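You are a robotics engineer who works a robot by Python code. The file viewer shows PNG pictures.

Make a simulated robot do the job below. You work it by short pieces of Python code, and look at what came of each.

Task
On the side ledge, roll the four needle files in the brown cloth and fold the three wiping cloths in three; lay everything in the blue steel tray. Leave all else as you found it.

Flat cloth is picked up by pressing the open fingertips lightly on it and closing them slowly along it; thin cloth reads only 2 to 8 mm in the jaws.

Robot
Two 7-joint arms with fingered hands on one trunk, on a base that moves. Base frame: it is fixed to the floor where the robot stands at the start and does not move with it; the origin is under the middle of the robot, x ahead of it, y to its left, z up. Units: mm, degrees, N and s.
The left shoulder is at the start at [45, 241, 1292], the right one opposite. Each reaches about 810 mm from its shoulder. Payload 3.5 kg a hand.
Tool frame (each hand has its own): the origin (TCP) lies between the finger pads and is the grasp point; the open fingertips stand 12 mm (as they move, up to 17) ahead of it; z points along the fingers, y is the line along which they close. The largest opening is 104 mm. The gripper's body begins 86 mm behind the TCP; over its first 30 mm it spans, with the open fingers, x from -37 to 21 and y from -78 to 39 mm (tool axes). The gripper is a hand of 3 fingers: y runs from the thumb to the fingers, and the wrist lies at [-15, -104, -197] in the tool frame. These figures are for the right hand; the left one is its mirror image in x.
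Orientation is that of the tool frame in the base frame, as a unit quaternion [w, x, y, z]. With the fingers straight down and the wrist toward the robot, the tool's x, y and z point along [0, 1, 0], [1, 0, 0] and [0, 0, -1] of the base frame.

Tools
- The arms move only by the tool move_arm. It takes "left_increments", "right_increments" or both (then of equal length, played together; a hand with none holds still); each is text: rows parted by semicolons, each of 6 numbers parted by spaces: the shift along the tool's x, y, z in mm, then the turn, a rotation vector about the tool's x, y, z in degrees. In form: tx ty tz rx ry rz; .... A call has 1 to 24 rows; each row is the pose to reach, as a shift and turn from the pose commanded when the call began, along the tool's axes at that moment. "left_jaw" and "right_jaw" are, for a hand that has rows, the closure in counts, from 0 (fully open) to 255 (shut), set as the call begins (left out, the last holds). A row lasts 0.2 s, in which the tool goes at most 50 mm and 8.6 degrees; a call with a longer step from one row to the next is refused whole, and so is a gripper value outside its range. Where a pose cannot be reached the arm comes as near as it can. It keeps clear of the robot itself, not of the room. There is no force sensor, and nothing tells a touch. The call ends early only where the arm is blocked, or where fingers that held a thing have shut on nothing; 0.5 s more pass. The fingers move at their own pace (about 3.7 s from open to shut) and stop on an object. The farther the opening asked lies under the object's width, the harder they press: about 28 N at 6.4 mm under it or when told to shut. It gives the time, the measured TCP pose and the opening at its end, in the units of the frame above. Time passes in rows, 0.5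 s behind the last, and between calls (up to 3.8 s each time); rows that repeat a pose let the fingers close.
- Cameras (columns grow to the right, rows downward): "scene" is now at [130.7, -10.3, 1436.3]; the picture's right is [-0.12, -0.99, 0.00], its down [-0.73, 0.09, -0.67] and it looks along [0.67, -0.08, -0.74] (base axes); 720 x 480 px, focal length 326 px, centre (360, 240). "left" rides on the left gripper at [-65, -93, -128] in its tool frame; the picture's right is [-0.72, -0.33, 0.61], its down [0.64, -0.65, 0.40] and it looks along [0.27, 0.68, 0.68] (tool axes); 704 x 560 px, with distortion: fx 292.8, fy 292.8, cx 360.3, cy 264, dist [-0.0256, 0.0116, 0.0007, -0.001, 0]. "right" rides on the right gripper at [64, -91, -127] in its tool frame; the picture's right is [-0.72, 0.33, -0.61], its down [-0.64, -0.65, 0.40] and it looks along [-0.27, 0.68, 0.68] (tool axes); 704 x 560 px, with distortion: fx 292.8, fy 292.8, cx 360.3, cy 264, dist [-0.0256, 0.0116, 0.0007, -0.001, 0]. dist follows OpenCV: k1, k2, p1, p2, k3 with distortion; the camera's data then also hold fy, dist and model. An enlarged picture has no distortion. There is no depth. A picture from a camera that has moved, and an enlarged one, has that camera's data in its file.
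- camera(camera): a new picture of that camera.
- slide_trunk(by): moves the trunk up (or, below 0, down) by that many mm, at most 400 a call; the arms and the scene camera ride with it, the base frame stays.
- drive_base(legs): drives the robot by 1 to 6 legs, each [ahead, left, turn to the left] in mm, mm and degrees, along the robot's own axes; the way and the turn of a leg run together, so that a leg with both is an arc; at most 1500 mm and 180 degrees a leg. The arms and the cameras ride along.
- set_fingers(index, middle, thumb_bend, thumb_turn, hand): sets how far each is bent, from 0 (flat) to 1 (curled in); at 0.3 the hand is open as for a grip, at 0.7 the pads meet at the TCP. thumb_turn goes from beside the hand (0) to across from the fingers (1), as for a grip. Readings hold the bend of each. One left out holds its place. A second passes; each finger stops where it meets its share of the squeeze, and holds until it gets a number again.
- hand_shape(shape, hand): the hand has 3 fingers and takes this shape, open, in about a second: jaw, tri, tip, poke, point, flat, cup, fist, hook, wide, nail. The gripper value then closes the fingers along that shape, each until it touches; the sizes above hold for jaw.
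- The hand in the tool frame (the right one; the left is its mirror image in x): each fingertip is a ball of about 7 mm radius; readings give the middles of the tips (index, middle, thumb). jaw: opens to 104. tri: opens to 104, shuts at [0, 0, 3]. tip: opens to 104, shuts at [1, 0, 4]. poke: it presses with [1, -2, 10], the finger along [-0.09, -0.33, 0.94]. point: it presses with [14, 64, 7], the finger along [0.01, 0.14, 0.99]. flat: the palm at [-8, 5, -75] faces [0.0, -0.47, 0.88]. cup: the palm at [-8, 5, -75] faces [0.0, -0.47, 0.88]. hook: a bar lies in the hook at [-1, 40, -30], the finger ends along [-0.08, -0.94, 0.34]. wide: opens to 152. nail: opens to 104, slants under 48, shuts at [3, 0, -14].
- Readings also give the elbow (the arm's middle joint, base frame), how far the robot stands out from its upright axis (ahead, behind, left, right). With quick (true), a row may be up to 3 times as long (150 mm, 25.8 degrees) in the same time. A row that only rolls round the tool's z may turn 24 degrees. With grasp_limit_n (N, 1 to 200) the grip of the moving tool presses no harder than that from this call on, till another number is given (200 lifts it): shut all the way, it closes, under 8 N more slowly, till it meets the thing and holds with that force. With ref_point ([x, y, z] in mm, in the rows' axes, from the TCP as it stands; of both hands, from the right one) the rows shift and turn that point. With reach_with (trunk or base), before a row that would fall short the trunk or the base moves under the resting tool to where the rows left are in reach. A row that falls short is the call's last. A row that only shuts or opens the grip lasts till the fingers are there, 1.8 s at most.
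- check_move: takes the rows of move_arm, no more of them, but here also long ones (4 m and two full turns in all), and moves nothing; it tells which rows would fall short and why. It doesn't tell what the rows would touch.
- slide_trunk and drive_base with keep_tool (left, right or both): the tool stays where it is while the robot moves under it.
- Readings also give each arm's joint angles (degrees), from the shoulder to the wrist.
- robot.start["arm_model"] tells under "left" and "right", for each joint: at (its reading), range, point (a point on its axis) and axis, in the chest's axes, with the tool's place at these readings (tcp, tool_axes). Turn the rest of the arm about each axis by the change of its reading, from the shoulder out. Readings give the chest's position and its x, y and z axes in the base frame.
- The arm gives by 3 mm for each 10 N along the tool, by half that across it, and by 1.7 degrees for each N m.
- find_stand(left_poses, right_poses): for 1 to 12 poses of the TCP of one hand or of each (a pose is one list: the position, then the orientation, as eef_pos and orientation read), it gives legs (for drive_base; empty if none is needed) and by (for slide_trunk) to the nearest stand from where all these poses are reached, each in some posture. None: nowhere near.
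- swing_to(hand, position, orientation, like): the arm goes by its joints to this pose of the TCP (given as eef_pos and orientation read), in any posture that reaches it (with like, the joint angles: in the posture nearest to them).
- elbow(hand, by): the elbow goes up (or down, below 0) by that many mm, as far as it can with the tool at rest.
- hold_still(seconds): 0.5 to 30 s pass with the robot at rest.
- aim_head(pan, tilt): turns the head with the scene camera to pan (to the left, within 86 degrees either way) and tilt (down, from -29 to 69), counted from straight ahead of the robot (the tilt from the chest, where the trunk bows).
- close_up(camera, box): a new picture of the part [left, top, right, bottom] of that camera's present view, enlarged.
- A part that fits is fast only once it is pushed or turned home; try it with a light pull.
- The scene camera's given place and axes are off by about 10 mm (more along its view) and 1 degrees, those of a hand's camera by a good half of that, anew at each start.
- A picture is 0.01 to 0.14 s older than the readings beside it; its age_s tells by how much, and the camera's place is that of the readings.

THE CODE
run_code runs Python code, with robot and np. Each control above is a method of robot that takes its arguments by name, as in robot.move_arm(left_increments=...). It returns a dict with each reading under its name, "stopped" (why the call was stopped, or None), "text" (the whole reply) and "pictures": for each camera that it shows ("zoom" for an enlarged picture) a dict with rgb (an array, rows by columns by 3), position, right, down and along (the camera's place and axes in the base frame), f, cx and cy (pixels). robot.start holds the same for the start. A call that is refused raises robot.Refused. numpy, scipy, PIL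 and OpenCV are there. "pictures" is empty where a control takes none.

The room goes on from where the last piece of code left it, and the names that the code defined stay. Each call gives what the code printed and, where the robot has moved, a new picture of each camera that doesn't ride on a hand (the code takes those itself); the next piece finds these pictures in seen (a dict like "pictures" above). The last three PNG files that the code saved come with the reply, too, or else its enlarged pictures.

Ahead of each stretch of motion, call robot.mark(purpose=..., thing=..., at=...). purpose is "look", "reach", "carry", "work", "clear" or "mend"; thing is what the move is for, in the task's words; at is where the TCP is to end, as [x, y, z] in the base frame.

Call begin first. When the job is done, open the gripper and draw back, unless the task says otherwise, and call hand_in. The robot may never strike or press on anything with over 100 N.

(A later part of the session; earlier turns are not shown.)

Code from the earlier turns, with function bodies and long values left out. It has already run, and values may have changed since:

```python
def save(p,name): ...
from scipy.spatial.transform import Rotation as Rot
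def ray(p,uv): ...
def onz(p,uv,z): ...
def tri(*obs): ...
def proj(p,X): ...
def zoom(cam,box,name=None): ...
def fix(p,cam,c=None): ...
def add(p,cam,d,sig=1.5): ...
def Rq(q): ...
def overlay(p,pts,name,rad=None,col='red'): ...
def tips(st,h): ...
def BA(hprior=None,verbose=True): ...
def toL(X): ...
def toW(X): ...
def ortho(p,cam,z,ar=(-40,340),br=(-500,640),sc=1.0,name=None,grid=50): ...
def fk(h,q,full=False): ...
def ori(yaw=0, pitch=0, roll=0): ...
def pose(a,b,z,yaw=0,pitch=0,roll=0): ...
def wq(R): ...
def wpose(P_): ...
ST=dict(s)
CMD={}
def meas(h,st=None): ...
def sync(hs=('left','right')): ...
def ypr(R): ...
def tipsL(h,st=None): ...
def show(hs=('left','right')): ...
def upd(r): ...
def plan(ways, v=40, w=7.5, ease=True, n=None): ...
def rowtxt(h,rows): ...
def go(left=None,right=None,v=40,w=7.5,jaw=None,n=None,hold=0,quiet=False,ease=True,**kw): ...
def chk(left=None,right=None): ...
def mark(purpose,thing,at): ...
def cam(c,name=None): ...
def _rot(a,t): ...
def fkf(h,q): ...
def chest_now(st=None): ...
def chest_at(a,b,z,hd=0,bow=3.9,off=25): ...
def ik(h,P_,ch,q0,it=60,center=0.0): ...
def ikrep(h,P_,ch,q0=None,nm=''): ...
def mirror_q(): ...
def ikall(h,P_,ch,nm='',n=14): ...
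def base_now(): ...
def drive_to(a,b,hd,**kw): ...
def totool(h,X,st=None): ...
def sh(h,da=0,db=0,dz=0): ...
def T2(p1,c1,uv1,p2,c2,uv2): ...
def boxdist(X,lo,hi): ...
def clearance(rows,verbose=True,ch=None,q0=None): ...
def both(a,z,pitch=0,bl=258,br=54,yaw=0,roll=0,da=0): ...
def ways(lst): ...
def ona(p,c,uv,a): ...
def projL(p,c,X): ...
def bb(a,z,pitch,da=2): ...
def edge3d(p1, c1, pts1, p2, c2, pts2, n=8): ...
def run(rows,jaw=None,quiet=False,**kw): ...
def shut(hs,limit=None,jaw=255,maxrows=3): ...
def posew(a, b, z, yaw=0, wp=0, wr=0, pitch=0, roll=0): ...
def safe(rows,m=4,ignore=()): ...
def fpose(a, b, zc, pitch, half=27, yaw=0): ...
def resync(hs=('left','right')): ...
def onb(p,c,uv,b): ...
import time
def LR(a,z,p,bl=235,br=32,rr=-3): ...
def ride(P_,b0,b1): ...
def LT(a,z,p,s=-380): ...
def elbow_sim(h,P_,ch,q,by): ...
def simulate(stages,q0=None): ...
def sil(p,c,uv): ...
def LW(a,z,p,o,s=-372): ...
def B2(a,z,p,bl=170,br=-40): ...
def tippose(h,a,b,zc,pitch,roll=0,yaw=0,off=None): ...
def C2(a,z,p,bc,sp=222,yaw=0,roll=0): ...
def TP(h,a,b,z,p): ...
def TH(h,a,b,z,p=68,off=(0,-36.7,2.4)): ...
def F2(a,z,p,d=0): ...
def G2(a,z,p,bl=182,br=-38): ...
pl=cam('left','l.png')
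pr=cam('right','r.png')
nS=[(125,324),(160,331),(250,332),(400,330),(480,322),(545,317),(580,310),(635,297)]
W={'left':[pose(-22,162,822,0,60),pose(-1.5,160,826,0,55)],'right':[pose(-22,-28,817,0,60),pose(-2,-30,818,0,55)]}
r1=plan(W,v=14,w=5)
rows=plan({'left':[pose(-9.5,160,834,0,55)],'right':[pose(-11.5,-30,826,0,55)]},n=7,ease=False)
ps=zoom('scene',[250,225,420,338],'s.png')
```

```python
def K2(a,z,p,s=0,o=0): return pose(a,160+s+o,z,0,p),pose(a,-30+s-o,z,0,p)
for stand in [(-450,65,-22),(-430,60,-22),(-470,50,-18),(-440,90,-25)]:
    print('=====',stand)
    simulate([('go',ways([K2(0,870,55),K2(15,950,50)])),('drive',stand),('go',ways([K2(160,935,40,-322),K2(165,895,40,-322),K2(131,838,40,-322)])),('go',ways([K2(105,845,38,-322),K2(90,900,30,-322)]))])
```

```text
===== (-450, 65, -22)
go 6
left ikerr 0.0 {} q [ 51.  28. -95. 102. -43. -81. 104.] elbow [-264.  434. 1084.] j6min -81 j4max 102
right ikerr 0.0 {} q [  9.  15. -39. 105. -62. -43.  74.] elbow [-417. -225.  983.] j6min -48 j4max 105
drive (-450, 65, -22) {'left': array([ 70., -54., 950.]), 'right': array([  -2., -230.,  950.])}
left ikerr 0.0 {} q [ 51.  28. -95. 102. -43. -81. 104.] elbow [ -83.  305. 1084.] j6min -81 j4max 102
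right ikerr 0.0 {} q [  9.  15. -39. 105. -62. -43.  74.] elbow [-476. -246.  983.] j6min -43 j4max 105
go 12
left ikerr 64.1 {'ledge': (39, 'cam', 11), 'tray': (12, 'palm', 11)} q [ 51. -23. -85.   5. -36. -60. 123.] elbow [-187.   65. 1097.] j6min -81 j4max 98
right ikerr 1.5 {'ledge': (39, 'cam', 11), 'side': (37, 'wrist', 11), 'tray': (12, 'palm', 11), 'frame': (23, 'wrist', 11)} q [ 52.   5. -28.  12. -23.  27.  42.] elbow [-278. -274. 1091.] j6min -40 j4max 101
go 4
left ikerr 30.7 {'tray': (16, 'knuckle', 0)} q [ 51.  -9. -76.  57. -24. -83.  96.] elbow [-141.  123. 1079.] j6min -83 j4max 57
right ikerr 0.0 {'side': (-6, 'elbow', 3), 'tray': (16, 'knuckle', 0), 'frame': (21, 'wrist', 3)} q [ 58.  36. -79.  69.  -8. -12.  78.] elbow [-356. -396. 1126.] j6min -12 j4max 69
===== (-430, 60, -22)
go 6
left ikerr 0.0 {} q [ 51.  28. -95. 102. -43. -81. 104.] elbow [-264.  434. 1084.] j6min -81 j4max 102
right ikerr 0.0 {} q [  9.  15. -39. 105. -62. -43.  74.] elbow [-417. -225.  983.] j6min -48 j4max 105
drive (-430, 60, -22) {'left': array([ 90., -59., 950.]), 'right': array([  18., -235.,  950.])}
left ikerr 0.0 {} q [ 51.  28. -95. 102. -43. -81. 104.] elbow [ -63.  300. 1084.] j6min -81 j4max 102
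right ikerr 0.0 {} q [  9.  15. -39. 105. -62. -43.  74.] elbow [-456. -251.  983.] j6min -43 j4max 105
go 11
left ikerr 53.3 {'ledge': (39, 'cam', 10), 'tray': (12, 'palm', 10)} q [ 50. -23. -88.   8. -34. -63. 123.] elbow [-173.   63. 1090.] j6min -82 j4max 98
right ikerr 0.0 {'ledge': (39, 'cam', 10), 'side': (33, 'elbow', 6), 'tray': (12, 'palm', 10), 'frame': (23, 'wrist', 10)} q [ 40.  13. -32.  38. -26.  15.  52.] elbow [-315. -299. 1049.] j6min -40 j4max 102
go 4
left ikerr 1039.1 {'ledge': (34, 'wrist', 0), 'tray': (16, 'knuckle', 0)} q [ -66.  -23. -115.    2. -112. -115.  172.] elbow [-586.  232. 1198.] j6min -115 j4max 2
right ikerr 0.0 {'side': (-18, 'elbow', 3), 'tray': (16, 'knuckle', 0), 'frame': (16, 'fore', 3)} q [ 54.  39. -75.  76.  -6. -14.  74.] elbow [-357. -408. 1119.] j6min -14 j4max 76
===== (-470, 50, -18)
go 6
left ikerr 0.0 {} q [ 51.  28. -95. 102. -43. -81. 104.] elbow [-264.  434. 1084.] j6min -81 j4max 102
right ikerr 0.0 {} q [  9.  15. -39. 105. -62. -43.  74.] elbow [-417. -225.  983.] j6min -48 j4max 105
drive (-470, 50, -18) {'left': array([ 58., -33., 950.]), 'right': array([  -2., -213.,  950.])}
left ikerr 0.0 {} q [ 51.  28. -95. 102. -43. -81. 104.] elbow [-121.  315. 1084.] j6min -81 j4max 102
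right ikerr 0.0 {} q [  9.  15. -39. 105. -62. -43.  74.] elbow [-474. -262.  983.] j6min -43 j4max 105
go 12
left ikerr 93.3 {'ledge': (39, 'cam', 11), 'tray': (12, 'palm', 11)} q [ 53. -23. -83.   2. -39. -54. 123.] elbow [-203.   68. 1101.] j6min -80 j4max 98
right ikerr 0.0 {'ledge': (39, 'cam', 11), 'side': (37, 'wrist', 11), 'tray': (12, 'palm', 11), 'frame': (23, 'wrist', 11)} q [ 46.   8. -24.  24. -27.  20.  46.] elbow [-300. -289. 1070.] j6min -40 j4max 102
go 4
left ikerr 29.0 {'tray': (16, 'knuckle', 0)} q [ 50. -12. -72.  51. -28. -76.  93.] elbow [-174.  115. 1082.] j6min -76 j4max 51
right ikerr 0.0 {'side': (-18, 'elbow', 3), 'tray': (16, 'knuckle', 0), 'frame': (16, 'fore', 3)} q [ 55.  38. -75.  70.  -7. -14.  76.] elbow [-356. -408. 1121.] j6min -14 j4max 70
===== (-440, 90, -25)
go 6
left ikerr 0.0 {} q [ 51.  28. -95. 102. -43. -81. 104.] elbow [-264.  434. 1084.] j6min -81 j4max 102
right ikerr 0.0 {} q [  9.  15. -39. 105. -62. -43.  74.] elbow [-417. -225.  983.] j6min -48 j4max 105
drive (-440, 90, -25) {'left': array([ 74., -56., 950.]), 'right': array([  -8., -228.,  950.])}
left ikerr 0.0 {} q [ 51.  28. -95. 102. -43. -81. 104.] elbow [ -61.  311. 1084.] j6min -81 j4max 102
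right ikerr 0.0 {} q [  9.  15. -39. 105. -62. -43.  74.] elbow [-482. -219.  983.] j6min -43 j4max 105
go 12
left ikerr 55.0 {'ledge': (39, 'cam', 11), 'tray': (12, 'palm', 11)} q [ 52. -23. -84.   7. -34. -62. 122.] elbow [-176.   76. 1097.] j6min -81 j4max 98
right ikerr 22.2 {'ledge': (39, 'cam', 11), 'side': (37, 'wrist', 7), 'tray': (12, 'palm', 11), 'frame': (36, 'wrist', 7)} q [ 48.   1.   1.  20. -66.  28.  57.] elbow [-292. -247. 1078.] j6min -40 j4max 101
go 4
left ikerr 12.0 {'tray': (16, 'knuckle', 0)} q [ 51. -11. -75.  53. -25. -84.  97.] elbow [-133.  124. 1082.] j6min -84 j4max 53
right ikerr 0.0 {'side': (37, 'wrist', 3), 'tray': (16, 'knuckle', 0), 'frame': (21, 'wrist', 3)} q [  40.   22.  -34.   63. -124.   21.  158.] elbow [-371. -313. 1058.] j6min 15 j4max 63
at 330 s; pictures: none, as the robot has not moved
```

```python
def simq(stages,state=None):
    keep=dict(CMD)
    ch,bs,q,cm=state or (chest_now(),base_now(),{h:np.array(ST[h+'_joint angles']) for h in CMD},dict(CMD))
    q=dict(q);CMD.update(cm);M=dict(err=0,side=999,tray=999,shelf=999,cab=999,j2=999,j4=999,j6r=-999)
    try:
        for s in stages:
            if s[0]=='drive':
                R0=Rot.from_euler('z',s[1][2]-bs[2],degrees=True)
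                ch=(R0.apply(ch[0]-[bs[0],bs[1],0])+[s[1][0],s[1][1],0],R0.as_matrix()@ch[1])
                for h in CMD: CMD[h]=ride(CMD[h],bs,s[1])
                bs=s[1];rows={h:[CMD[h]] for h in CMD}
            elif s[0]=='elbow':
                h=s[1];q[h],dz=elbow_sim(h,CMD[h],ch,q[h],s[2]);rows={h:[CMD[h]]}
            else: rows=plan(s[1],s[2] if len(s)>2 else 35)
            for h in rows:
                for P_ in rows[h]:
                    o=clearance({h:[P_]},verbose=False,ch=ch,q0=q)[h];q[h]=o[2]
                    M['err']=max(M['err'],round(float(o[1])));M['side']=min(M['side'],o[0]['side'][0],o[0]['frame'][0])
                    for k in('tray','shelf','cab'): M[k]=min(M[k],o[0][k][0])
                    M['j2']=min(M['j2'],round(q[h][1]));M['j4']=min(M['j4'],round(q[h][3]))
                    if h=='right': M['j6r']=max(M['j6r'],round(q[h][5]))
                CMD[h]=rows[h][-1]
        st=(ch,bs,q,dict(CMD))
    finally: CMD.update(keep)
    return M,st
M,st0=simq([('go',ways([K2(0,870,55),K2(15,950,50)]))])
t0=time.time()
for p_ in (25,38):
  for a in (-420,-380):
    for b in (20,50,80):
      for hd in (-22,-28,-34):
        M,_=simq([('drive',(a,b,hd)),('go',ways([K2(160,935,p_,-305),K2(165,895,p_,-305),K2(131,838,p_,-305),K2(105,845,p_,-305),K2(95,900,25,-305)]))],st0)
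        if M['err']<2: print(p_,a,b,hd,M)
print(time.time()-t0)
```

```text
25 -420 20 -22 {'err': 0, 'side': -24, 'tray': 11, 'shelf': 81, 'cab': 315, 'j2': 2, 'j4': 55, 'j6r': -15}
25 -420 20 -28 {'err': 0, 'side': -5, 'tray': 11, 'shelf': 76, 'cab': 353, 'j2': 9, 'j4': 42, 'j6r': -9}
25 -420 20 -34 {'err': 1, 'side': -6, 'tray': 12, 'shelf': 53, 'cab': 388, 'j2': -11, 'j4': 11, 'j6r': 22}
25 -420 50 -22 {'err': 0, 'side': -8, 'tray': 12, 'shelf': 83, 'cab': 287, 'j2': -5, 'j4': 51, 'j6r': -10}
25 -420 50 -28 {'err': 0, 'side': 18, 'tray': 11, 'shelf': 81, 'cab': 324, 'j2': 4, 'j4': 35, 'j6r': -1}
25 -420 80 -22 {'err': 0, 'side': 13, 'tray': 12, 'shelf': 82, 'cab': 258, 'j2': -14, 'j4': 35, 'j6r': -3}
25 -420 80 -28 {'err': 0, 'side': 39, 'tray': 12, 'shelf': 83, 'cab': 296, 'j2': -3, 'j4': 23, 'j6r': 12}
25 -380 20 -22 {'err': 0, 'side': -37, 'tray': 11, 'shelf': 69, 'cab': 315, 'j2': 3, 'j4': 69, 'j6r': -19}
25 -380 20 -28 {'err': 0, 'side': -22, 'tray': 11, 'shelf': 48, 'cab': 353, 'j2': 10, 'j4': 61, 'j6r': -16}
25 -380 20 -34 {'err': 0, 'side': -6, 'tray': 12, 'shelf': 30, 'cab': 389, 'j2': 9, 'j4': 49, 'j6r': -11}
25 -380 50 -22 {'err': 0, 'side': -21, 'tray': 11, 'shelf': 69, 'cab': 287, 'j2': -4, 'j4': 60, 'j6r': -15}
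25 -380 50 -28 {'err': 0, 'side': -7, 'tray': 11, 'shelf': 48, 'cab': 324, 'j2': 4, 'j4': 56, 'j6r': -12}
25 -380 50 -34 {'err': 0, 'side': 13, 'tray': 12, 'shelf': 32, 'cab': 364, 'j2': 10, 'j4': 43, 'j6r': -5}
25 -380 80 -22 {'err': 0, 'side': -3, 'tray': 11, 'shelf': 69, 'cab': 258, 'j2': -12, 'j4': 48, 'j6r': -10}
25 -380 80 -28 {'err': 0, 'side': 12, 'tray': 11, 'shelf': 48, 'cab': 296, 'j2': -3, 'j4': 51, 'j6r': -6}
25 -380 80 -34 {'err': 0, 'side': 39, 'tray': 12, 'shelf': 32, 'cab': 335, 'j2': 5, 'j4': 35, 'j6r': 6}
38 -420 20 -22 {'err': 0, 'side': -46, 'tray': 13, 'shelf': 98, 'cab': 315, 'j2': -1, 'j4': 53, 'j6r': 1}
38 -420 20 -28 {'err': 0, 'side': -33, 'tray': 14, 'shelf': 84, 'cab': 353, 'j2': 4, 'j4': 39, 'j6r': 6}
38 -420 50 -22 {'err': 0, 'side': -28, 'tray': 14, 'shelf': 99, 'cab': 287, 'j2': -9, 'j4': 42, 'j6r': 5}
38 -420 50 -28 {'err': 0, 'side': -13, 'tray': 14, 'shelf': 84, 'cab': 324, 'j2': 0, 'j4': 31, 'j6r': 12}
38 -420 80 -28 {'err': 1, 'side': 10, 'tray': 15, 'shelf': 84, 'cab': 296, 'j2': -8, 'j4': 11, 'j6r': 24}
38 -380 20 -22 {'err': 0, 'side': -57, 'tray': 13, 'shelf': 69, 'cab': 315, 'j2': -1, 'j4': 62, 'j6r': -3}
38 -380 20 -28 {'err': 0, 'side': -46, 'tray': 13, 'shelf': 48, 'cab': 353, 'j2': 6, 'j4': 58, 'j6r': -1}
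38 -380 20 -34 {'err': 0, 'side': -33, 'tray': 14, 'shelf': 32, 'cab': 390, 'j2': 5, 'j4': 46, 'j6r': 4}
38 -380 50 -22 {'err': 0, 'side': -40, 'tray': 14, 'shelf': 69, 'cab': 287, 'j2': -8, 'j4': 52, 'j6r': 0}
38 -380 50 -28 {'err': 0, 'side': -28, 'tray': 13, 'shelf': 48, 'cab': 324, 'j2': 0, 'j4': 53, 'j6r': 3}
38 -380 50 -34 {'err': 0, 'side': -14, 'tray': 14, 'shelf': 32, 'cab': 364, 'j2': 6, 'j4': 40, 'j6r': 9}
38 -380 80 -22 {'err': 0, 'side': -20, 'tray': 14, 'shelf': 69, 'cab': 258, 'j2': -17, 'j4': 36, 'j6r': 4}
38 -380 80 -28 {'err': 0, 'side': -8, 'tray': 13, 'shelf': 48, 'cab': 296, 'j2': -8, 'j4': 48, 'j6r': 8}
38 -380 80 -34 {'err': 0, 'side': 9, 'tray': 14, 'shelf': 32, 'cab': 335, 'j2': 0, 'j4': 31, 'j6r': 15}
1.5168383121490479
at 330 s; pictures: none, as the robot has not moved
```

```python
def K2(a,z,p,s=0,o=0,y=0): return pose(a,160+s+o,z,y,p),pose(a,-30+s-o,z,y,p)
for y in (-12,):
  for a in (-430,-405,-380):
    for b in (50,75):
      for hd in (-20,-25,-30):
        M,_=simq([('drive',(a,b,hd)),('go',ways([K2(160,935,30,-312,0,y),K2(165,895,28,-312,0,y),K2(131,838,28,-312,0,y),K2(105,845,28,-312,0,y),K2(95,900,25,-300,0,y)]))],st0)
        if M['err']<2: print(y,a,b,hd,M)
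```

```text
-12 -430 50 -20 {'err': 0, 'side': 22, 'tray': 12, 'shelf': 88, 'cab': 275, 'j2': -2, 'j4': 54, 'j6r': -20}
-12 -430 50 -25 {'err': 0, 'side': 34, 'tray': 12, 'shelf': 88, 'cab': 305, 'j2': 6, 'j4': 44, 'j6r': -15}
-12 -430 50 -30 {'err': 0, 'side': 48, 'tray': 12, 'shelf': 72, 'cab': 337, 'j2': -2, 'j4': 27, 'j6r': -7}
-12 -430 75 -20 {'err': 0, 'side': 33, 'tray': 12, 'shelf': 88, 'cab': 251, 'j2': -8, 'j4': 43, 'j6r': -16}
-12 -430 75 -25 {'err': 0, 'side': 46, 'tray': 13, 'shelf': 88, 'cab': 281, 'j2': 0, 'j4': 39, 'j6r': -11}
-12 -405 50 -20 {'err': 0, 'side': 14, 'tray': 13, 'shelf': 88, 'cab': 275, 'j2': 0, 'j4': 60, 'j6r': -23}
-12 -405 50 -25 {'err': 0, 'side': 26, 'tray': 12, 'shelf': 74, 'cab': 305, 'j2': 6, 'j4': 56, 'j6r': -20}
-12 -405 50 -30 {'err': 0, 'side': 39, 'tray': 12, 'shelf': 55, 'cab': 337, 'j2': 6, 'j4': 46, 'j6r': -15}
-12 -405 75 -20 {'err': 0, 'side': 25, 'tray': 13, 'shelf': 88, 'cab': 251, 'j2': -6, 'j4': 50, 'j6r': -20}
-12 -405 75 -25 {'err': 0, 'side': 38, 'tray': 12, 'shelf': 78, 'cab': 281, 'j2': 1, 'j4': 52, 'j6r': -17}
-12 -405 75 -30 {'err': 0, 'side': 51, 'tray': 12, 'shelf': 60, 'cab': 313, 'j2': 7, 'j4': 41, 'j6r': -12}
-12 -380 50 -20 {'err': 0, 'side': 8, 'tray': 12, 'shelf': 76, 'cab': 275, 'j2': 0, 'j4': 65, 'j6r': -25}
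-12 -380 50 -25 {'err': 0, 'side': 20, 'tray': 12, 'shelf': 57, 'cab': 305, 'j2': 6, 'j4': 65, 'j6r': -23}
-12 -380 50 -30 {'err': 0, 'side': 32, 'tray': 12, 'shelf': 40, 'cab': 337, 'j2': 12, 'j4': 57, 'j6r': -20}
-12 -380 75 -20 {'err': 0, 'side': 19, 'tray': 12, 'shelf': 76, 'cab': 251, 'j2': -6, 'j4': 57, 'j6r': -22}
-12 -380 75 -25 {'err': 0, 'side': 31, 'tray': 12, 'shelf': 58, 'cab': 281, 'j2': 1, 'j4': 62, 'j6r': -19}
-12 -380 75 -30 {'err': 0, 'side': 43, 'tray': 12, 'shelf': 42, 'cab': 313, 'j2': 7, 'j4': 54, 'j6r': -16}
at 330 s; pictures: none, as the robot has not moved
```

```python
TRAYSTAND=(-415,68,-25)
mark('carry','folded white wiping cloth, to the blue steel tray',[131,-247,838])
W={'left':[pose(-9,160,842,0,55),pose(3,160,880,0,55),pose(15,160,945,0,52)],'right':[pose(-11,-30,838,0,55),pose(3,-30,880,0,55),pose(15,-30,945,0,52)]}
run(safe(plan(W,v=[7,18,24],w=5),m=0,ignore=('ledge',)))
print(ST['left_fingertips'],ST['right_fingertips'])
ps=zoom('scene',[240,200,430,327],'s.png');pl=cam('left','l.png');pr=cam('right','r.png')
```

```text
left ikerr 0.0 {} q [ 51.  27. -96. 100. -46. -81. 106.] elbow [-266.  431. 1080.] j6min -81 j4max 100
right ikerr 0.0 {'ledge': (41, 'knuckle', 0)} q [  9.  15. -39. 102. -67. -42.  80.] elbow [-419. -225.  983.] j6min -50 j4max 102
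left tcp [ 15.2 159.7 945.5] ypr [-0.4 52.1  0.3] err [ 0.2 -0.3  0.5] w 0.0 elbow [-265.9  430.5 1081. ] q [50.7, 27.4, -95.9, 100.1, -46.1, -81.1, 106.0]
right tcp [ 14.7 -29.6 945.2] ypr [-0.4 52.   0.4] err [-0.3  0.4  0.2] w 0.0 elbow [-417.6 -226.6  984. ] q [8.9, 15.4, -40.0, 102.5, -67.3, -42.6, 80.5]
[[-6.8, 2.8, 3.6], [7.9, 1.9, 5.1], [-0.5, -9.9, 5.3]] [[4.5, 5.7, 4.5], [-12.1, 4.2, 4.1], [-1.5, -6.9, 4.6]]
at 332 s; pictures: scene, s.png, l.png, r.png
```

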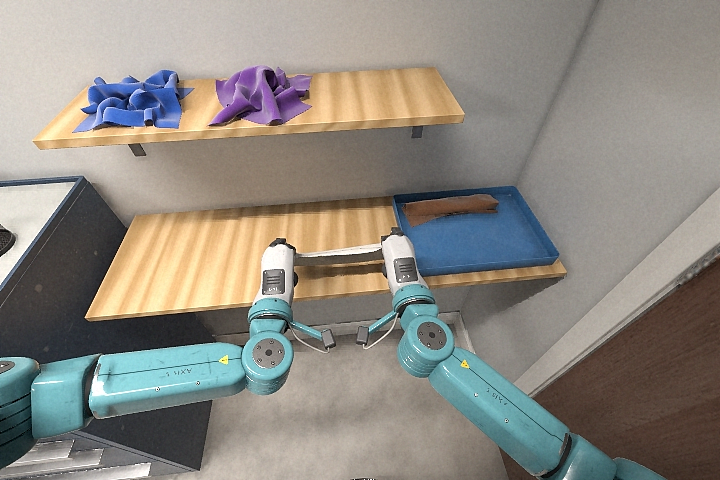

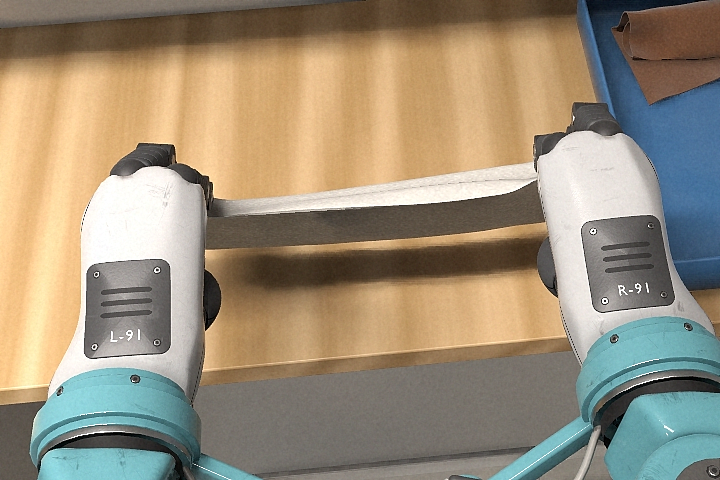

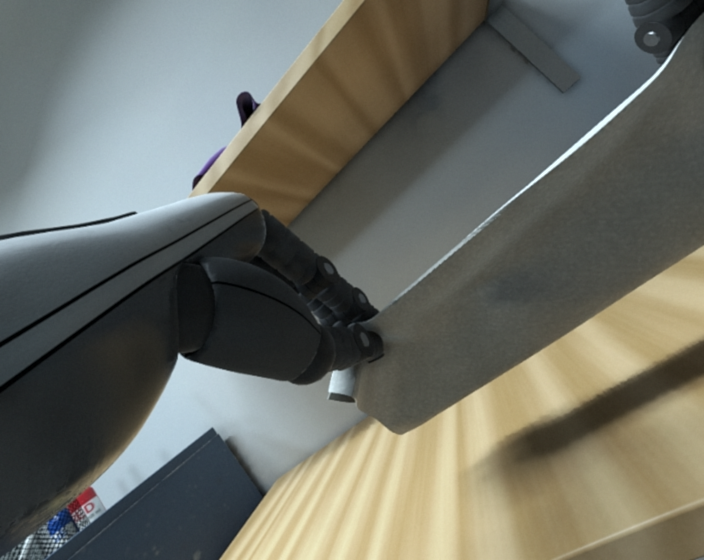

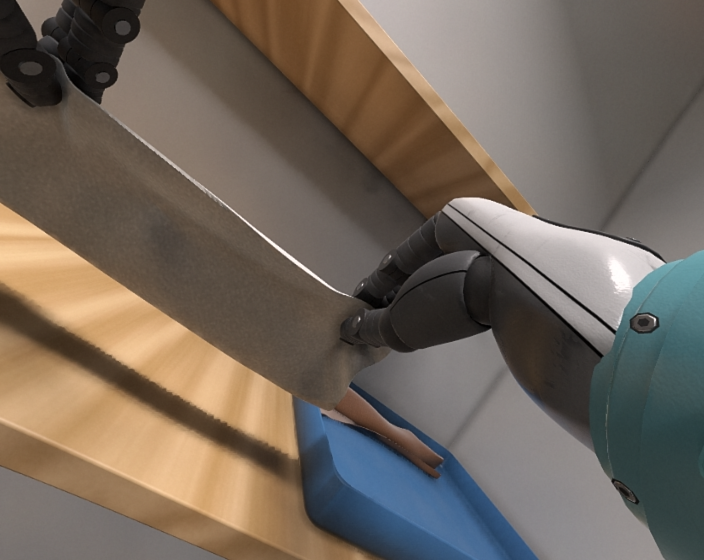

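```python
drive_to(*TRAYSTAND)
W=ways([K2(140,938,40,-300,0,-12),K2(160,905,34,-312,0,-12)])
run(safe(plan(W,v=26,w=5),m=8))
ps=zoom('scene',[290,160,470,280],'s.png');pl=cam('left','l.png');pr=cam('right','r.png')
```

```text
base [-409.9   67.6  -25.6]
left tcp [ 97.8 -84.9 945. ] ypr [-26.2  52.2   0.1] err [0. 0. 0.] w 0.0 elbow [ -36.8  281.6 1080. ] q [50.6, 27.4, -96.0, 100.0, -46.3, -81.1, 106.1]
right tcp [  14.7 -255.   944.7] ypr [-26.3  52.    0.5] err [0. 0. 0.] w 0.0 elbow [-460.4 -243.8  984. ] q [8.9, 15.4, -40.0, 102.4, -67.6, -42.5, 80.8]
left ikerr 0.0 {} q [ 55.   7. -83.  70. -21. -75.  98.] elbow [ -51.  173. 1085.] j6min -84 j4max 99
right ikerr 0.0 {} q [ 48.  17. -54.  59. -14. -19.  63.] elbow [-308. -322. 1076.] j6min -41 j4max 101
left tcp [ 159.8 -153.3  905.8] ypr [-12.   34.   -0.1] err [-0.2 -1.3  0.8] w 0.0 elbow [ -51.2  171.9 1086. ] q [54.5, 6.9, -83.3, 69.8, -21.3, -75.1, 97.9]
right tcp [ 160.2 -341.9  906.1] ypr [-11.8  34.3   0.1] err [0.2 0.1 1.1] w 0.0 elbow [-307.9 -321.1 1076. ] q [48.1, 17.1, -54.1, 58.5, -14.7, -18.8, 62.8]
at 341 s; pictures: scene, s.png, l.png, r.png
```

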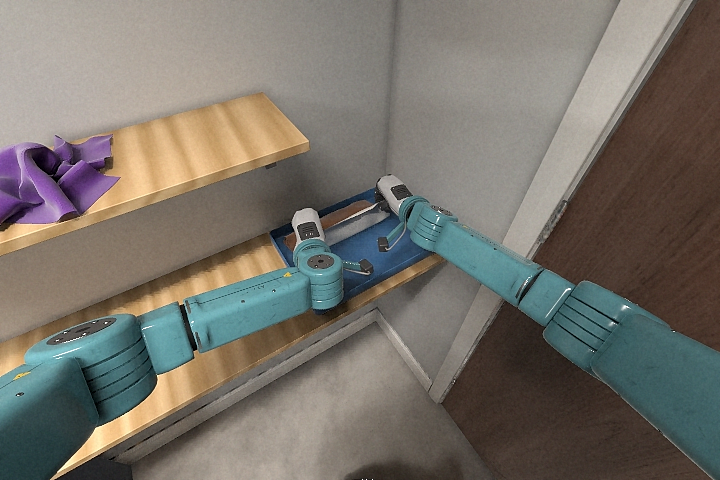

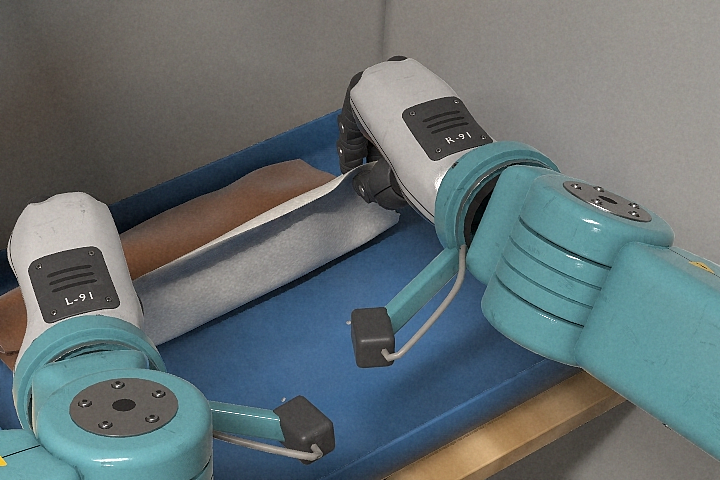

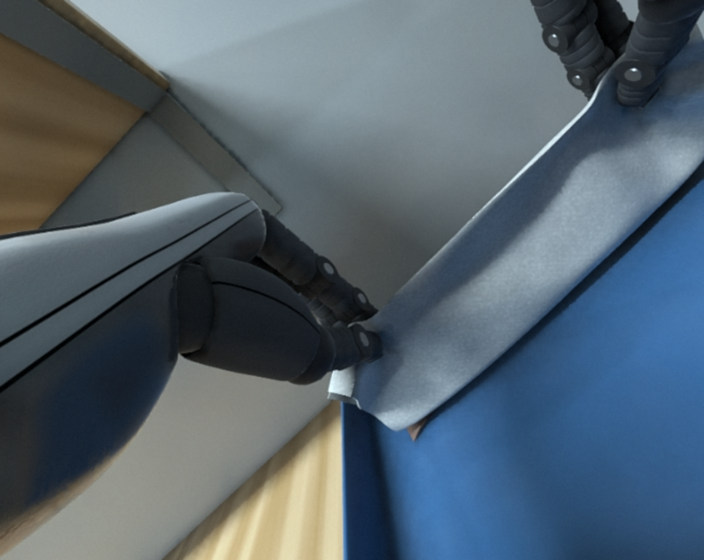

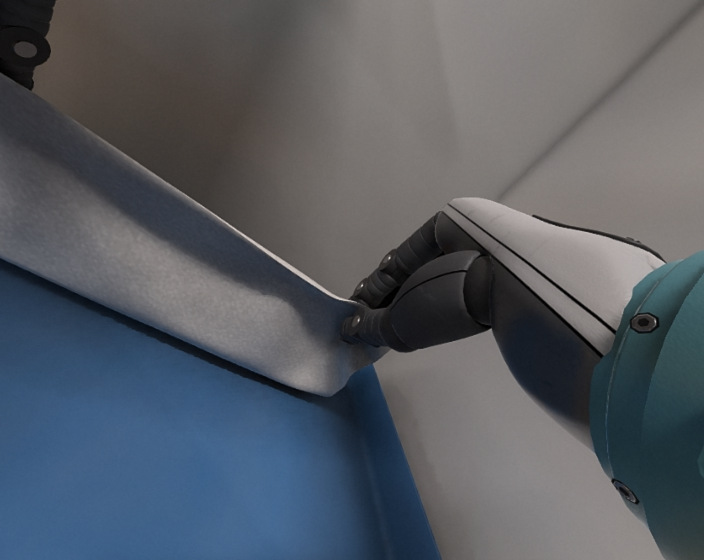

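```python
bS=[(150,347),(230,309),(300,273),(360,245),(398,222)]
print(edge3d(pl,'left',[(410,428),(480,372),(560,300),(640,226),(700,163)],ps,'scene',bS).round(1))
print(edge3d(pl,'left',[(480,372),(560,300),(640,226),(700,163)],pr,'right',[(0,257),(100,302),(200,347),(280,381),(325,396)]).round(1))
for z in (825,835): print(z,[toL(onz(fix(pr,'right'),uv,z)).round(0) for uv in [(0,257),(200,347),(325,396)]],[toL(onz(fix(pl,'left'),uv,z)).round(0) for uv in [(400,430),(560,300),(700,163)]],[toL(onz(fix(ps,'scene'),uv,z)).round(0) for uv in bS[::2]])
print('flap corner',toL(onz(fix(pl,'left'),(414,441),823)))
```

```text
[[  95.8 -163.7  904.    10.8]
 [ 150.3 -186.7  847.7    2.3]
 [ 164.2 -247.4  833.8    0.4]
 [ 170.5 -314.4  829.3    0.2]
 [ 163.9 -354.7  839.3    0. ]]
[[ 173.7 -184.5  826.3    0. ]
 [ 181.  -254.2  820.2    0. ]
 [ 203.8 -339.9  802.5    0. ]
 [ 188.8 -381.3  819.9    0. ]]
825 [array([ 175., -184.,  825.]), array([ 176., -284.,  825.]), array([ 184., -390.,  825.])] [array([ 185., -117.,  825.]), array([ 175., -252.,  825.]), array([ 182., -374.,  825.])] [array([ 170., -196.,  825.]), array([ 174., -306.,  825.]), array([ 178., -385.,  825.])]
835 [array([ 164., -188.,  835.]), array([ 165., -280.,  835.]), array([ 172., -379.,  835.])] [array([ 172., -122.,  835.]), array([ 163., -247.,  835.]), array([ 169., -361.,  835.])] [array([ 163., -193.,  835.]), array([ 166., -301.,  835.]), array([ 170., -379.,  835.])]
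flap corner [ 171.1 -123.3  823. ]
at 341 s; pictures: none, as the robot has not moved
```

```python
def K3(a,z,p,o=0): return K2(a,z,p,-312,o,-12)
W=ways([K3(184,908,34),K3(181,897,33),K3(166,879,28),K3(147,857,21),K3(131,840,14)])
rows=safe(plan(W,v=[12,10,14,14,12],w=4),m=6);run(rows)
ps=zoom('scene',[270,170,450,290],'s.png');pl=cam('left','l.png');pr=cam('right','r.png')
```

```text
left ikerr 0.0 {'tray': (10, 'knuckle', 9)} q [ 53.   4. -78.  62.  -3. -69.  88.] elbow [ -61.  159. 1082.] j6min -73 j4max 68
right ikerr 0.0 {'tray': (10, 'knuckle', 9)} q [ 61.  17. -80.  48.  28. -24.  48.] elbow [-274. -331. 1119.] j6min -24 j4max 54
left tcp [ 130.9 -153.5  842.5] ypr [-11.9  14.   -0.1] err [-0.1 -1.5  2.5] w 0.0 elbow [ -60.   157.2 1082. ] q [53.4, 3.7, -78.0, 62.5, -2.7, -69.0, 88.2]
right tcp [ 131.6 -341.2  842.1] ypr [-12.   14.3   0.2] err [0.6 0.8 2.1] w 0.0 elbow [-275.8 -331.1 1116. ] q [60.4, 17.0, -78.1, 48.3, 27.1, -24.4, 46.8]
at 348 s; pictures: scene, s.png, l.png, r.png
```

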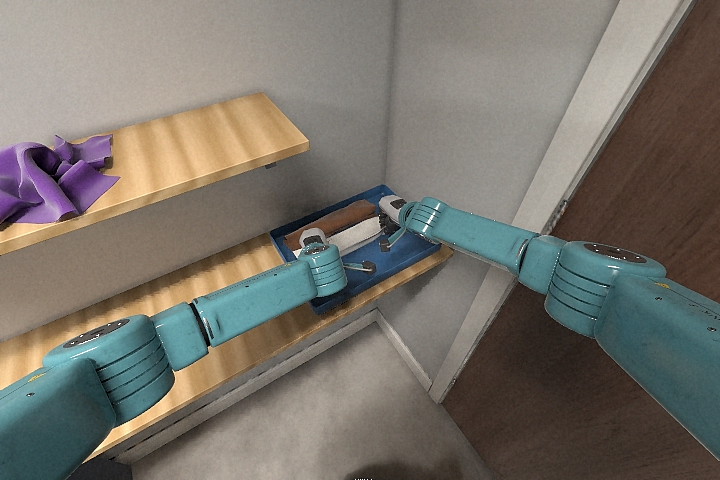

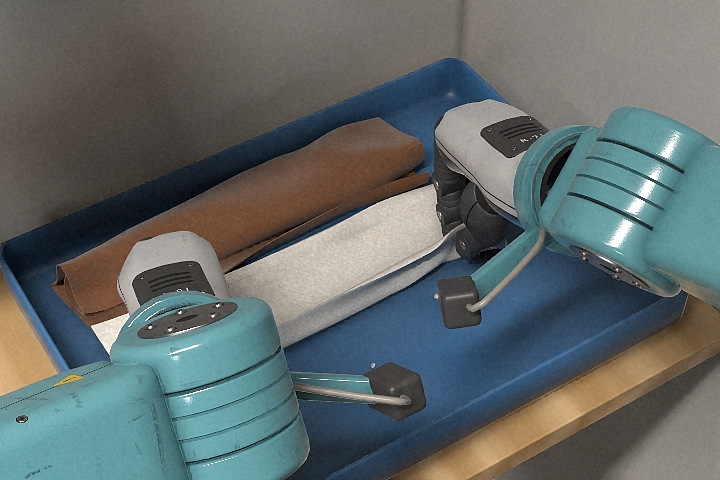

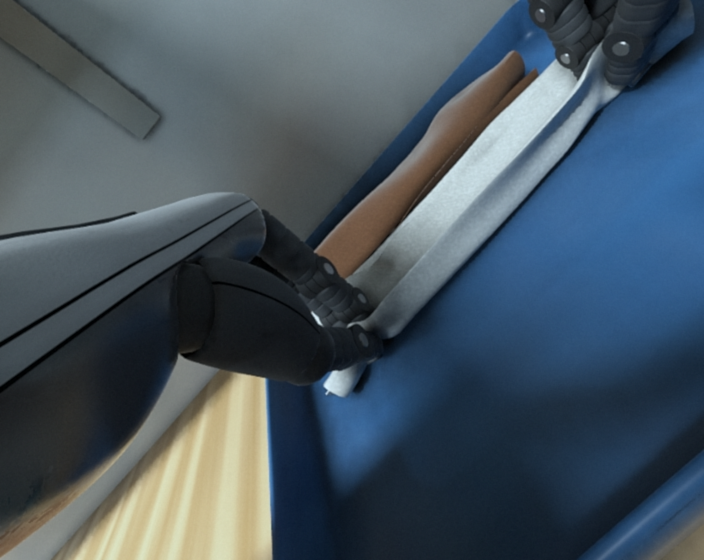

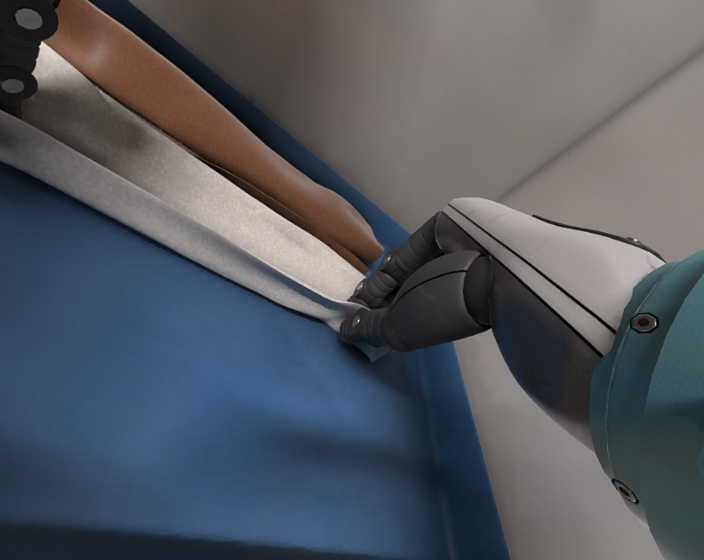

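```python
run(safe(plan(ways([K3(126,843,28)]),v=6,w=5),m=6),quiet=True)
mark('clear','folded white wiping cloth in the blue steel tray',[95,-235,915])
W=ways([K3(124,846,26),K3(119,848,22),K3(112,862,20),K2(100,915,24,-298,0,-14)])
rows=safe(plan(W,v=[1.3,2.5,6,20],w=4,ease=False),m=6);run(rows,jaw={'left':150,'right':150})
ps=zoom('scene',[265,170,445,290],'s.png');pl=cam('left','l.png');pr=cam('right','r.png')
```

```text
left ikerr 0.0 {'tray': (12, 'knuckle', 0)} q [ 50.   3. -84.  63. -20. -72. 101.] elbow [ -75.  162. 1067.] j6min -72 j4max 64
right ikerr 0.0 {'tray': (12, 'knuckle', 0)} q [ 46.  18. -58.  55. -13. -18.  64.] elbow [-320. -321. 1066.] j6min -24 j4max 55
left ikerr 0.0 {'tray': (18, 'knuckle', 0)} q [ 53.  12. -80.  88. -12. -85.  89.] elbow [ -47.  197. 1080.] j6min -85 j4max 88
right ikerr 0.0 {'side': (15, 'elbow', 10), 'tray': (18, 'knuckle', 0)} q [ 53.  30. -68.  81.   4. -39.  63.] elbow [-339. -375. 1102.] j6min -39 j4max 81
left tcp [ 100.3 -138.   915.1] ypr [-13.7  23.9   0.2] err [ 0.3 -0.   0.1] w 42.6 elbow [ -46.1  196.  1081. ] q [52.8, 11.4, -80.3, 87.4, -11.4, -84.8, 89.1]
right tcp [  99.5 -328.6  915.3] ypr [-14.   24.1  -0.1] err [-0.5 -0.6  0.3] w 43.1 elbow [-340.6 -375.1 1102. ] q [52.4, 30.3, -68.0, 81.6, 3.4, -39.6, 62.8]
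at 352 s; pictures: scene, s.png, l.png, r.png
```

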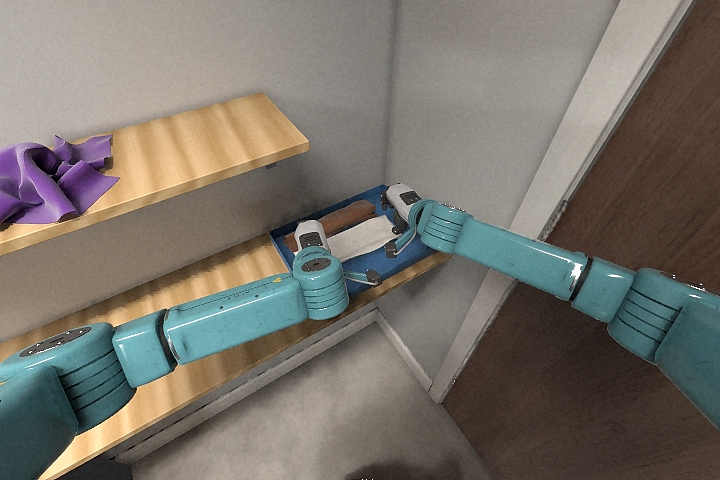

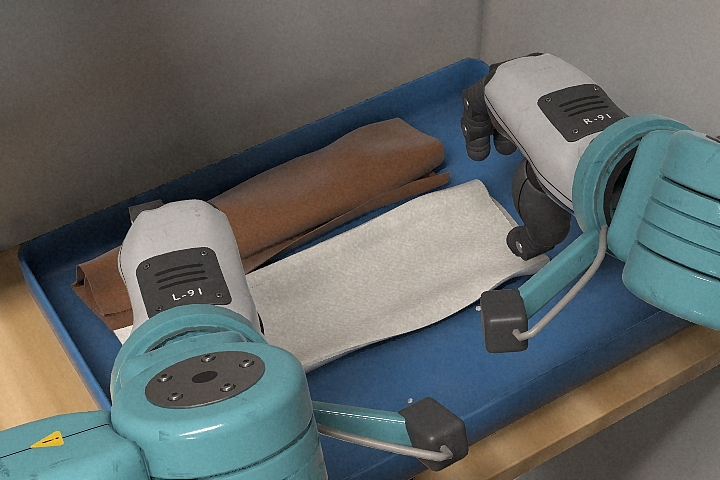

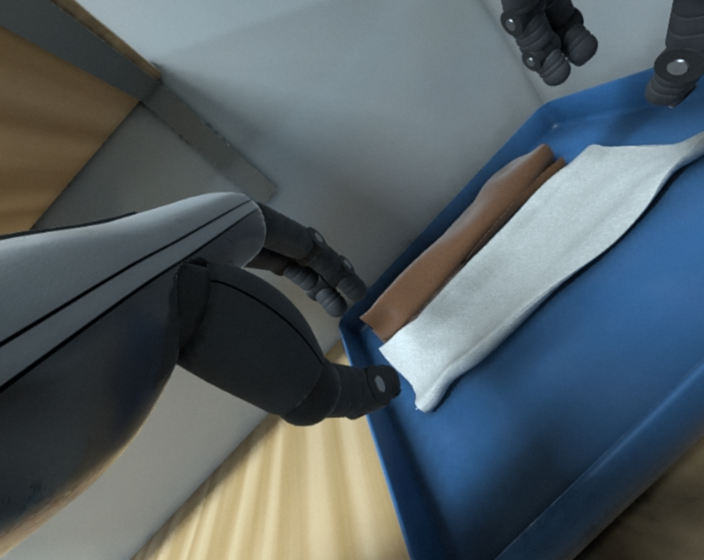

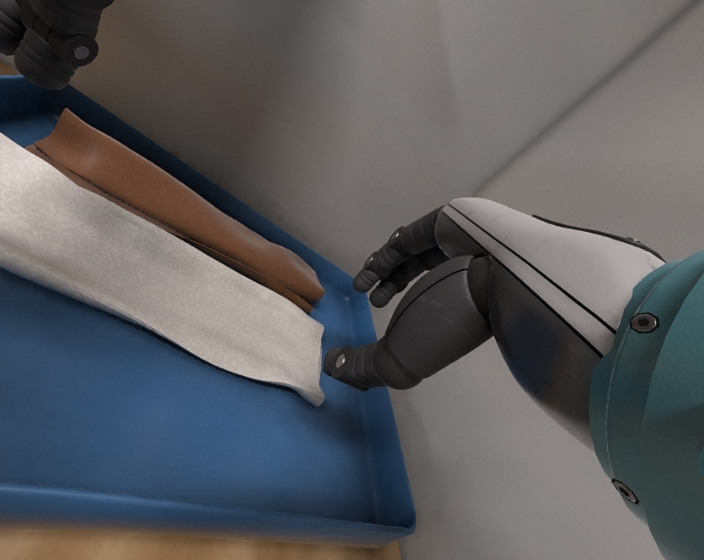

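```python
ortho(pl,'left',828,(10,290),(-440,-70),2.0,'o.png',20)
pA2=zoom('scene',[0,120,135,235],'pA2.png')
simulate([('drive',(-460,125,-12))]);simulate([('drive',(-508,178,0))])
mark('reach','purple wiping cloth on the shelf',[130,178,1175])
drive_to(-508,180,0)
pB=zoom('scene',[280,55,400,135],'pB.png')
```

```text
drive (-460, 125, -12) {'left': array([ 84.,  45., 915.]), 'right': array([ 128., -140.,  915.])}
left ikerr 0.0 {} q [ 53.  12. -80.  88. -12. -85.  89.] elbow [-137.  336. 1081.] j6min -85 j4max 88
right ikerr 0.0 {} q [ 53.  30. -68.  81.   4. -39.  63.] elbow [-287. -289. 1102.] j6min -39 j4max 81
drive (-508, 178, 0) {'left': array([ 40., 213., 915.]), 'right': array([123.,  41., 915.])}
left ikerr 0.0 {} q [ 53.  12. -80.  88. -12. -85.  89.] elbow [-236.  452. 1081.] j6min -85 j4max 88
right ikerr 0.0 {} q [ 53.  30. -68.  81.   4. -39.  63.] elbow [-253. -191. 1102.] j6min -39 j4max 81
base [-512.4  181.5   -0.4]
left tcp [ 41.8 213.7 915.1] ypr [11.3 23.9  0.1] err [0. 0. 0.] w 42.6 elbow [-232.1  453.3 1081. ] q [52.8, 11.5, -80.3, 87.4, -11.5, -84.8, 89.1]
right tcp [122.5  40.7 915.7] ypr [11.2 24.2 -0.1] err [0. 0. 0.] w 43.1 elbow [-254.6 -188.8 1102. ] q [52.4, 30.2, -68.0, 81.6, 3.5, -39.5, 62.8]
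at 354 s; pictures: scene, o.png, pA2.png, pB.png
```

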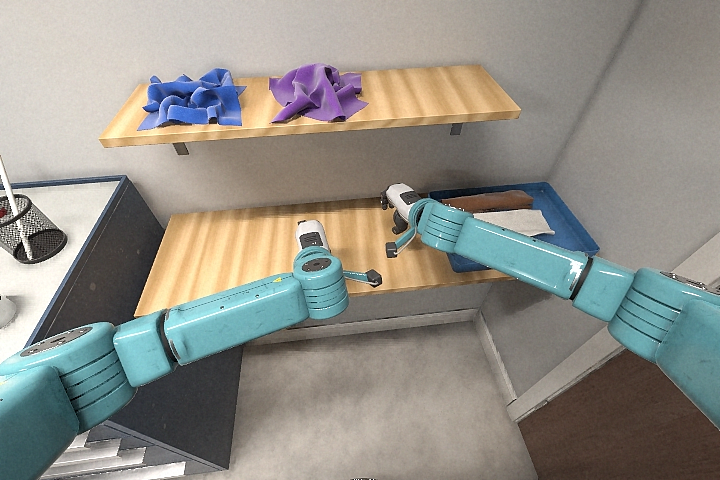

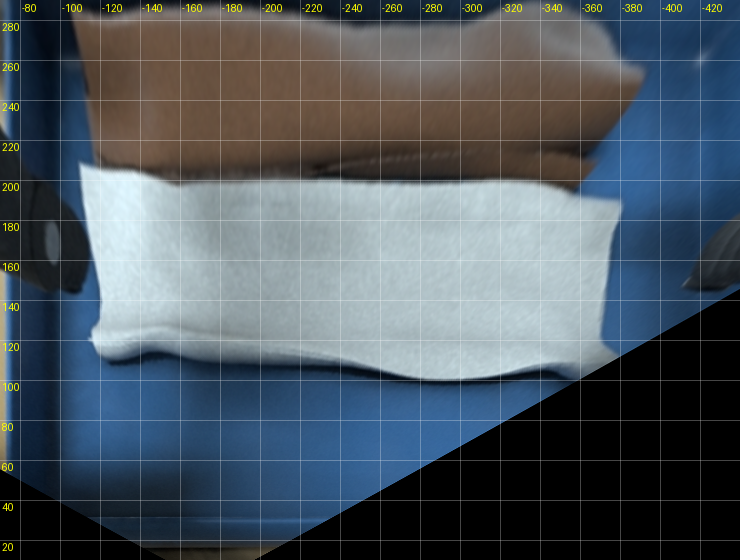

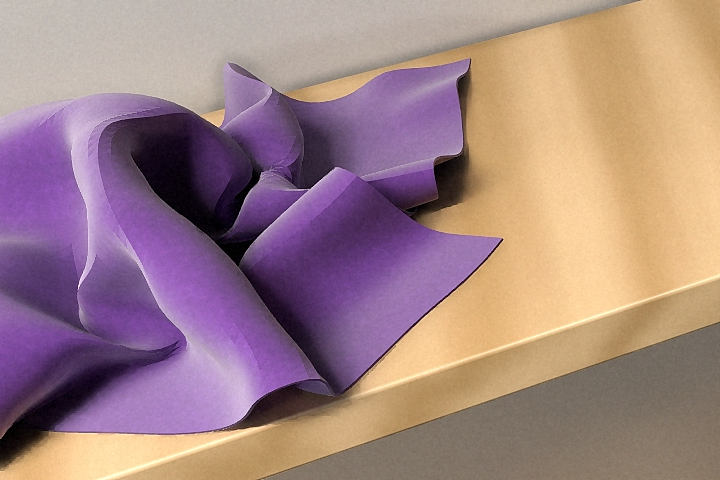

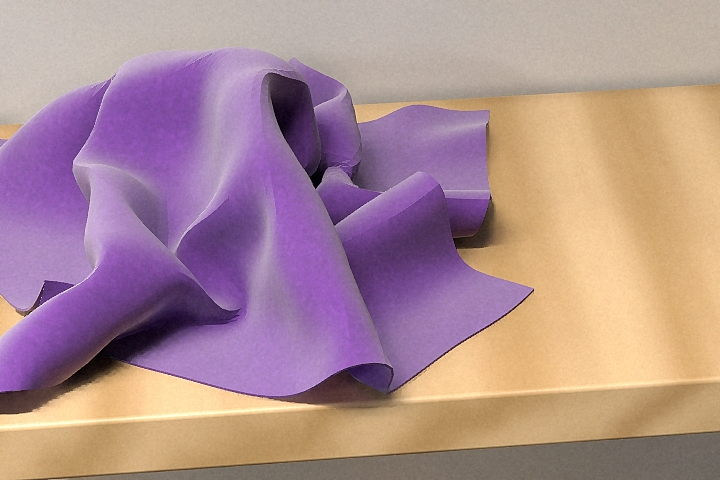

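```python
pC=zoom('scene',[255,80,330,130],'pC.png')
fb=fix(pB,'scene')
print(T2(pA2,'scene',(502,238),pB,'scene',(534,289)))
for uv in [(534,289),(390,392),(470,268),(280,398),(110,356),(500,387)]: print(uv,toL(onz(fb,uv,1160)).round(1))
```

```text
(array([ 161.9,   89.4, 1160.4]), np.float64(0.05144627753960614))
(534, 289) [ 162.7   89.3 1160. ]
(390, 392) [ 110.1  135.8 1160. ]
(470, 268) [ 178.   106.2 1160. ]
(280, 398) [ 110.8  165.4 1160. ]
(110, 356) [ 139.7  211.  1160. ]
(500, 387) [ 108.8  106.  1160. ]
at 354 s; pictures: pC.png
```

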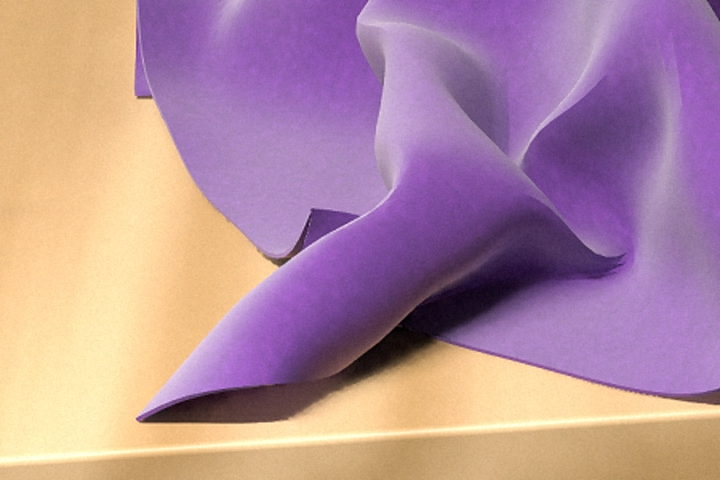

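```python
W={'left':[pose(30,240,980,5,32),pose(25,262,1110,0,42),pose(35,262,1195,0,42),pose(72,262,1196,0,40)],
   'right':[pose(65,55,980,15,26),pose(25,60,1110,22,22),pose(40,62,1215,34,12),pose(118,78,1212,44,0)]}
rows=safe(plan(W,v=40,w=7),m=8)
run(rows,jaw={'left':113,'right':113})
pl=cam('left','l.png');pr=cam('right','r.png');ps=zoom('scene',[245,50,405,157],'s.png')
```

```text
left ikerr 0.0 {} q [ 75.  28. -67. 116.   4. -88.  70.] elbow [-193.  537. 1194.] j6min -95 j4max 125
right ikerr 0.0 {} q [ 97.  19. -64.  57.  82. -77.  -8.] elbow [-173. -132. 1304.] j6min -77 j4max 120
left tcp [  72.4  262.  1196. ] ypr [ 0.3 39.9 -0.1] err [ 0.4  0.  -0. ] w 56.0 elbow [-193.9  535.6 1191. ] q [74.1, 27.2, -66.5, 115.6, 3.6, -88.3, 69.2]
right tcp [ 117.8   78.2 1211.6] ypr [43.9  0.2  0.1] err [-0.2  0.2 -0.4] w 55.4 elbow [-171.7 -131.6 1300. ] q [96.2, 18.5, -62.4, 57.2, 80.5, -77.6, -7.8]
at 357 s; pictures: scene, l.png, r.png, s.png
```

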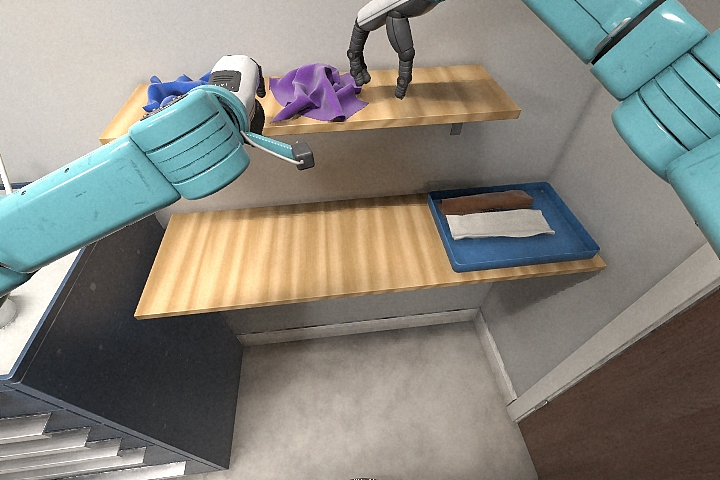

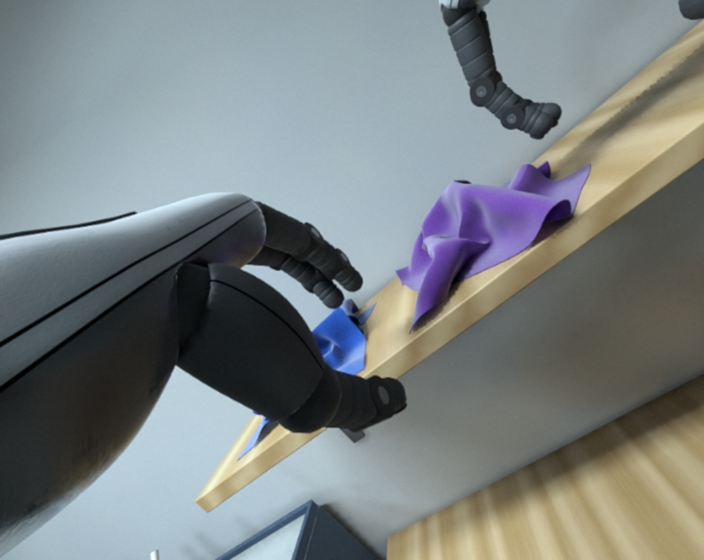

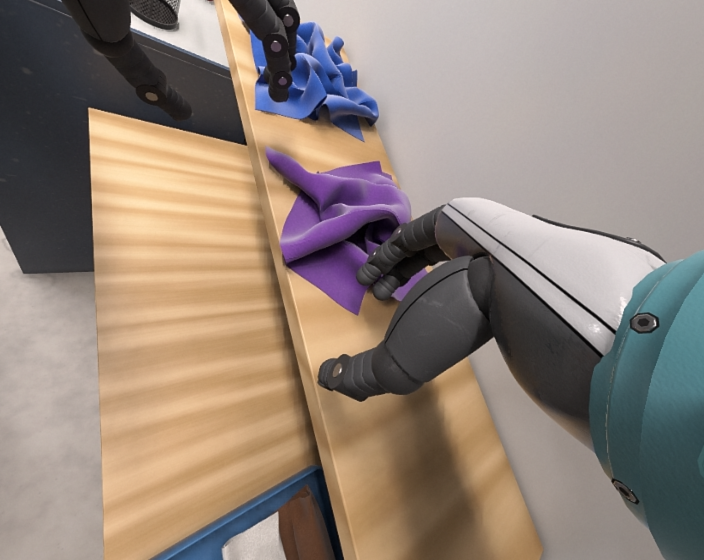

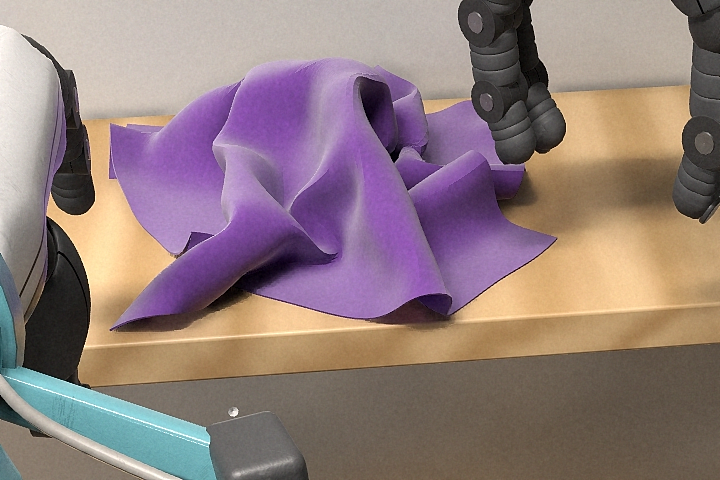

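```python
zl=zoom('left',[380,245,500,341],'l.png');zr=zoom('right',[245,135,365,231],'r.png')
ortho(pr,'right',1160,(90,300),(60,300),3,'o.png',20)
```

```text
at 357 s; pictures: l.png, r.png, o.png
```

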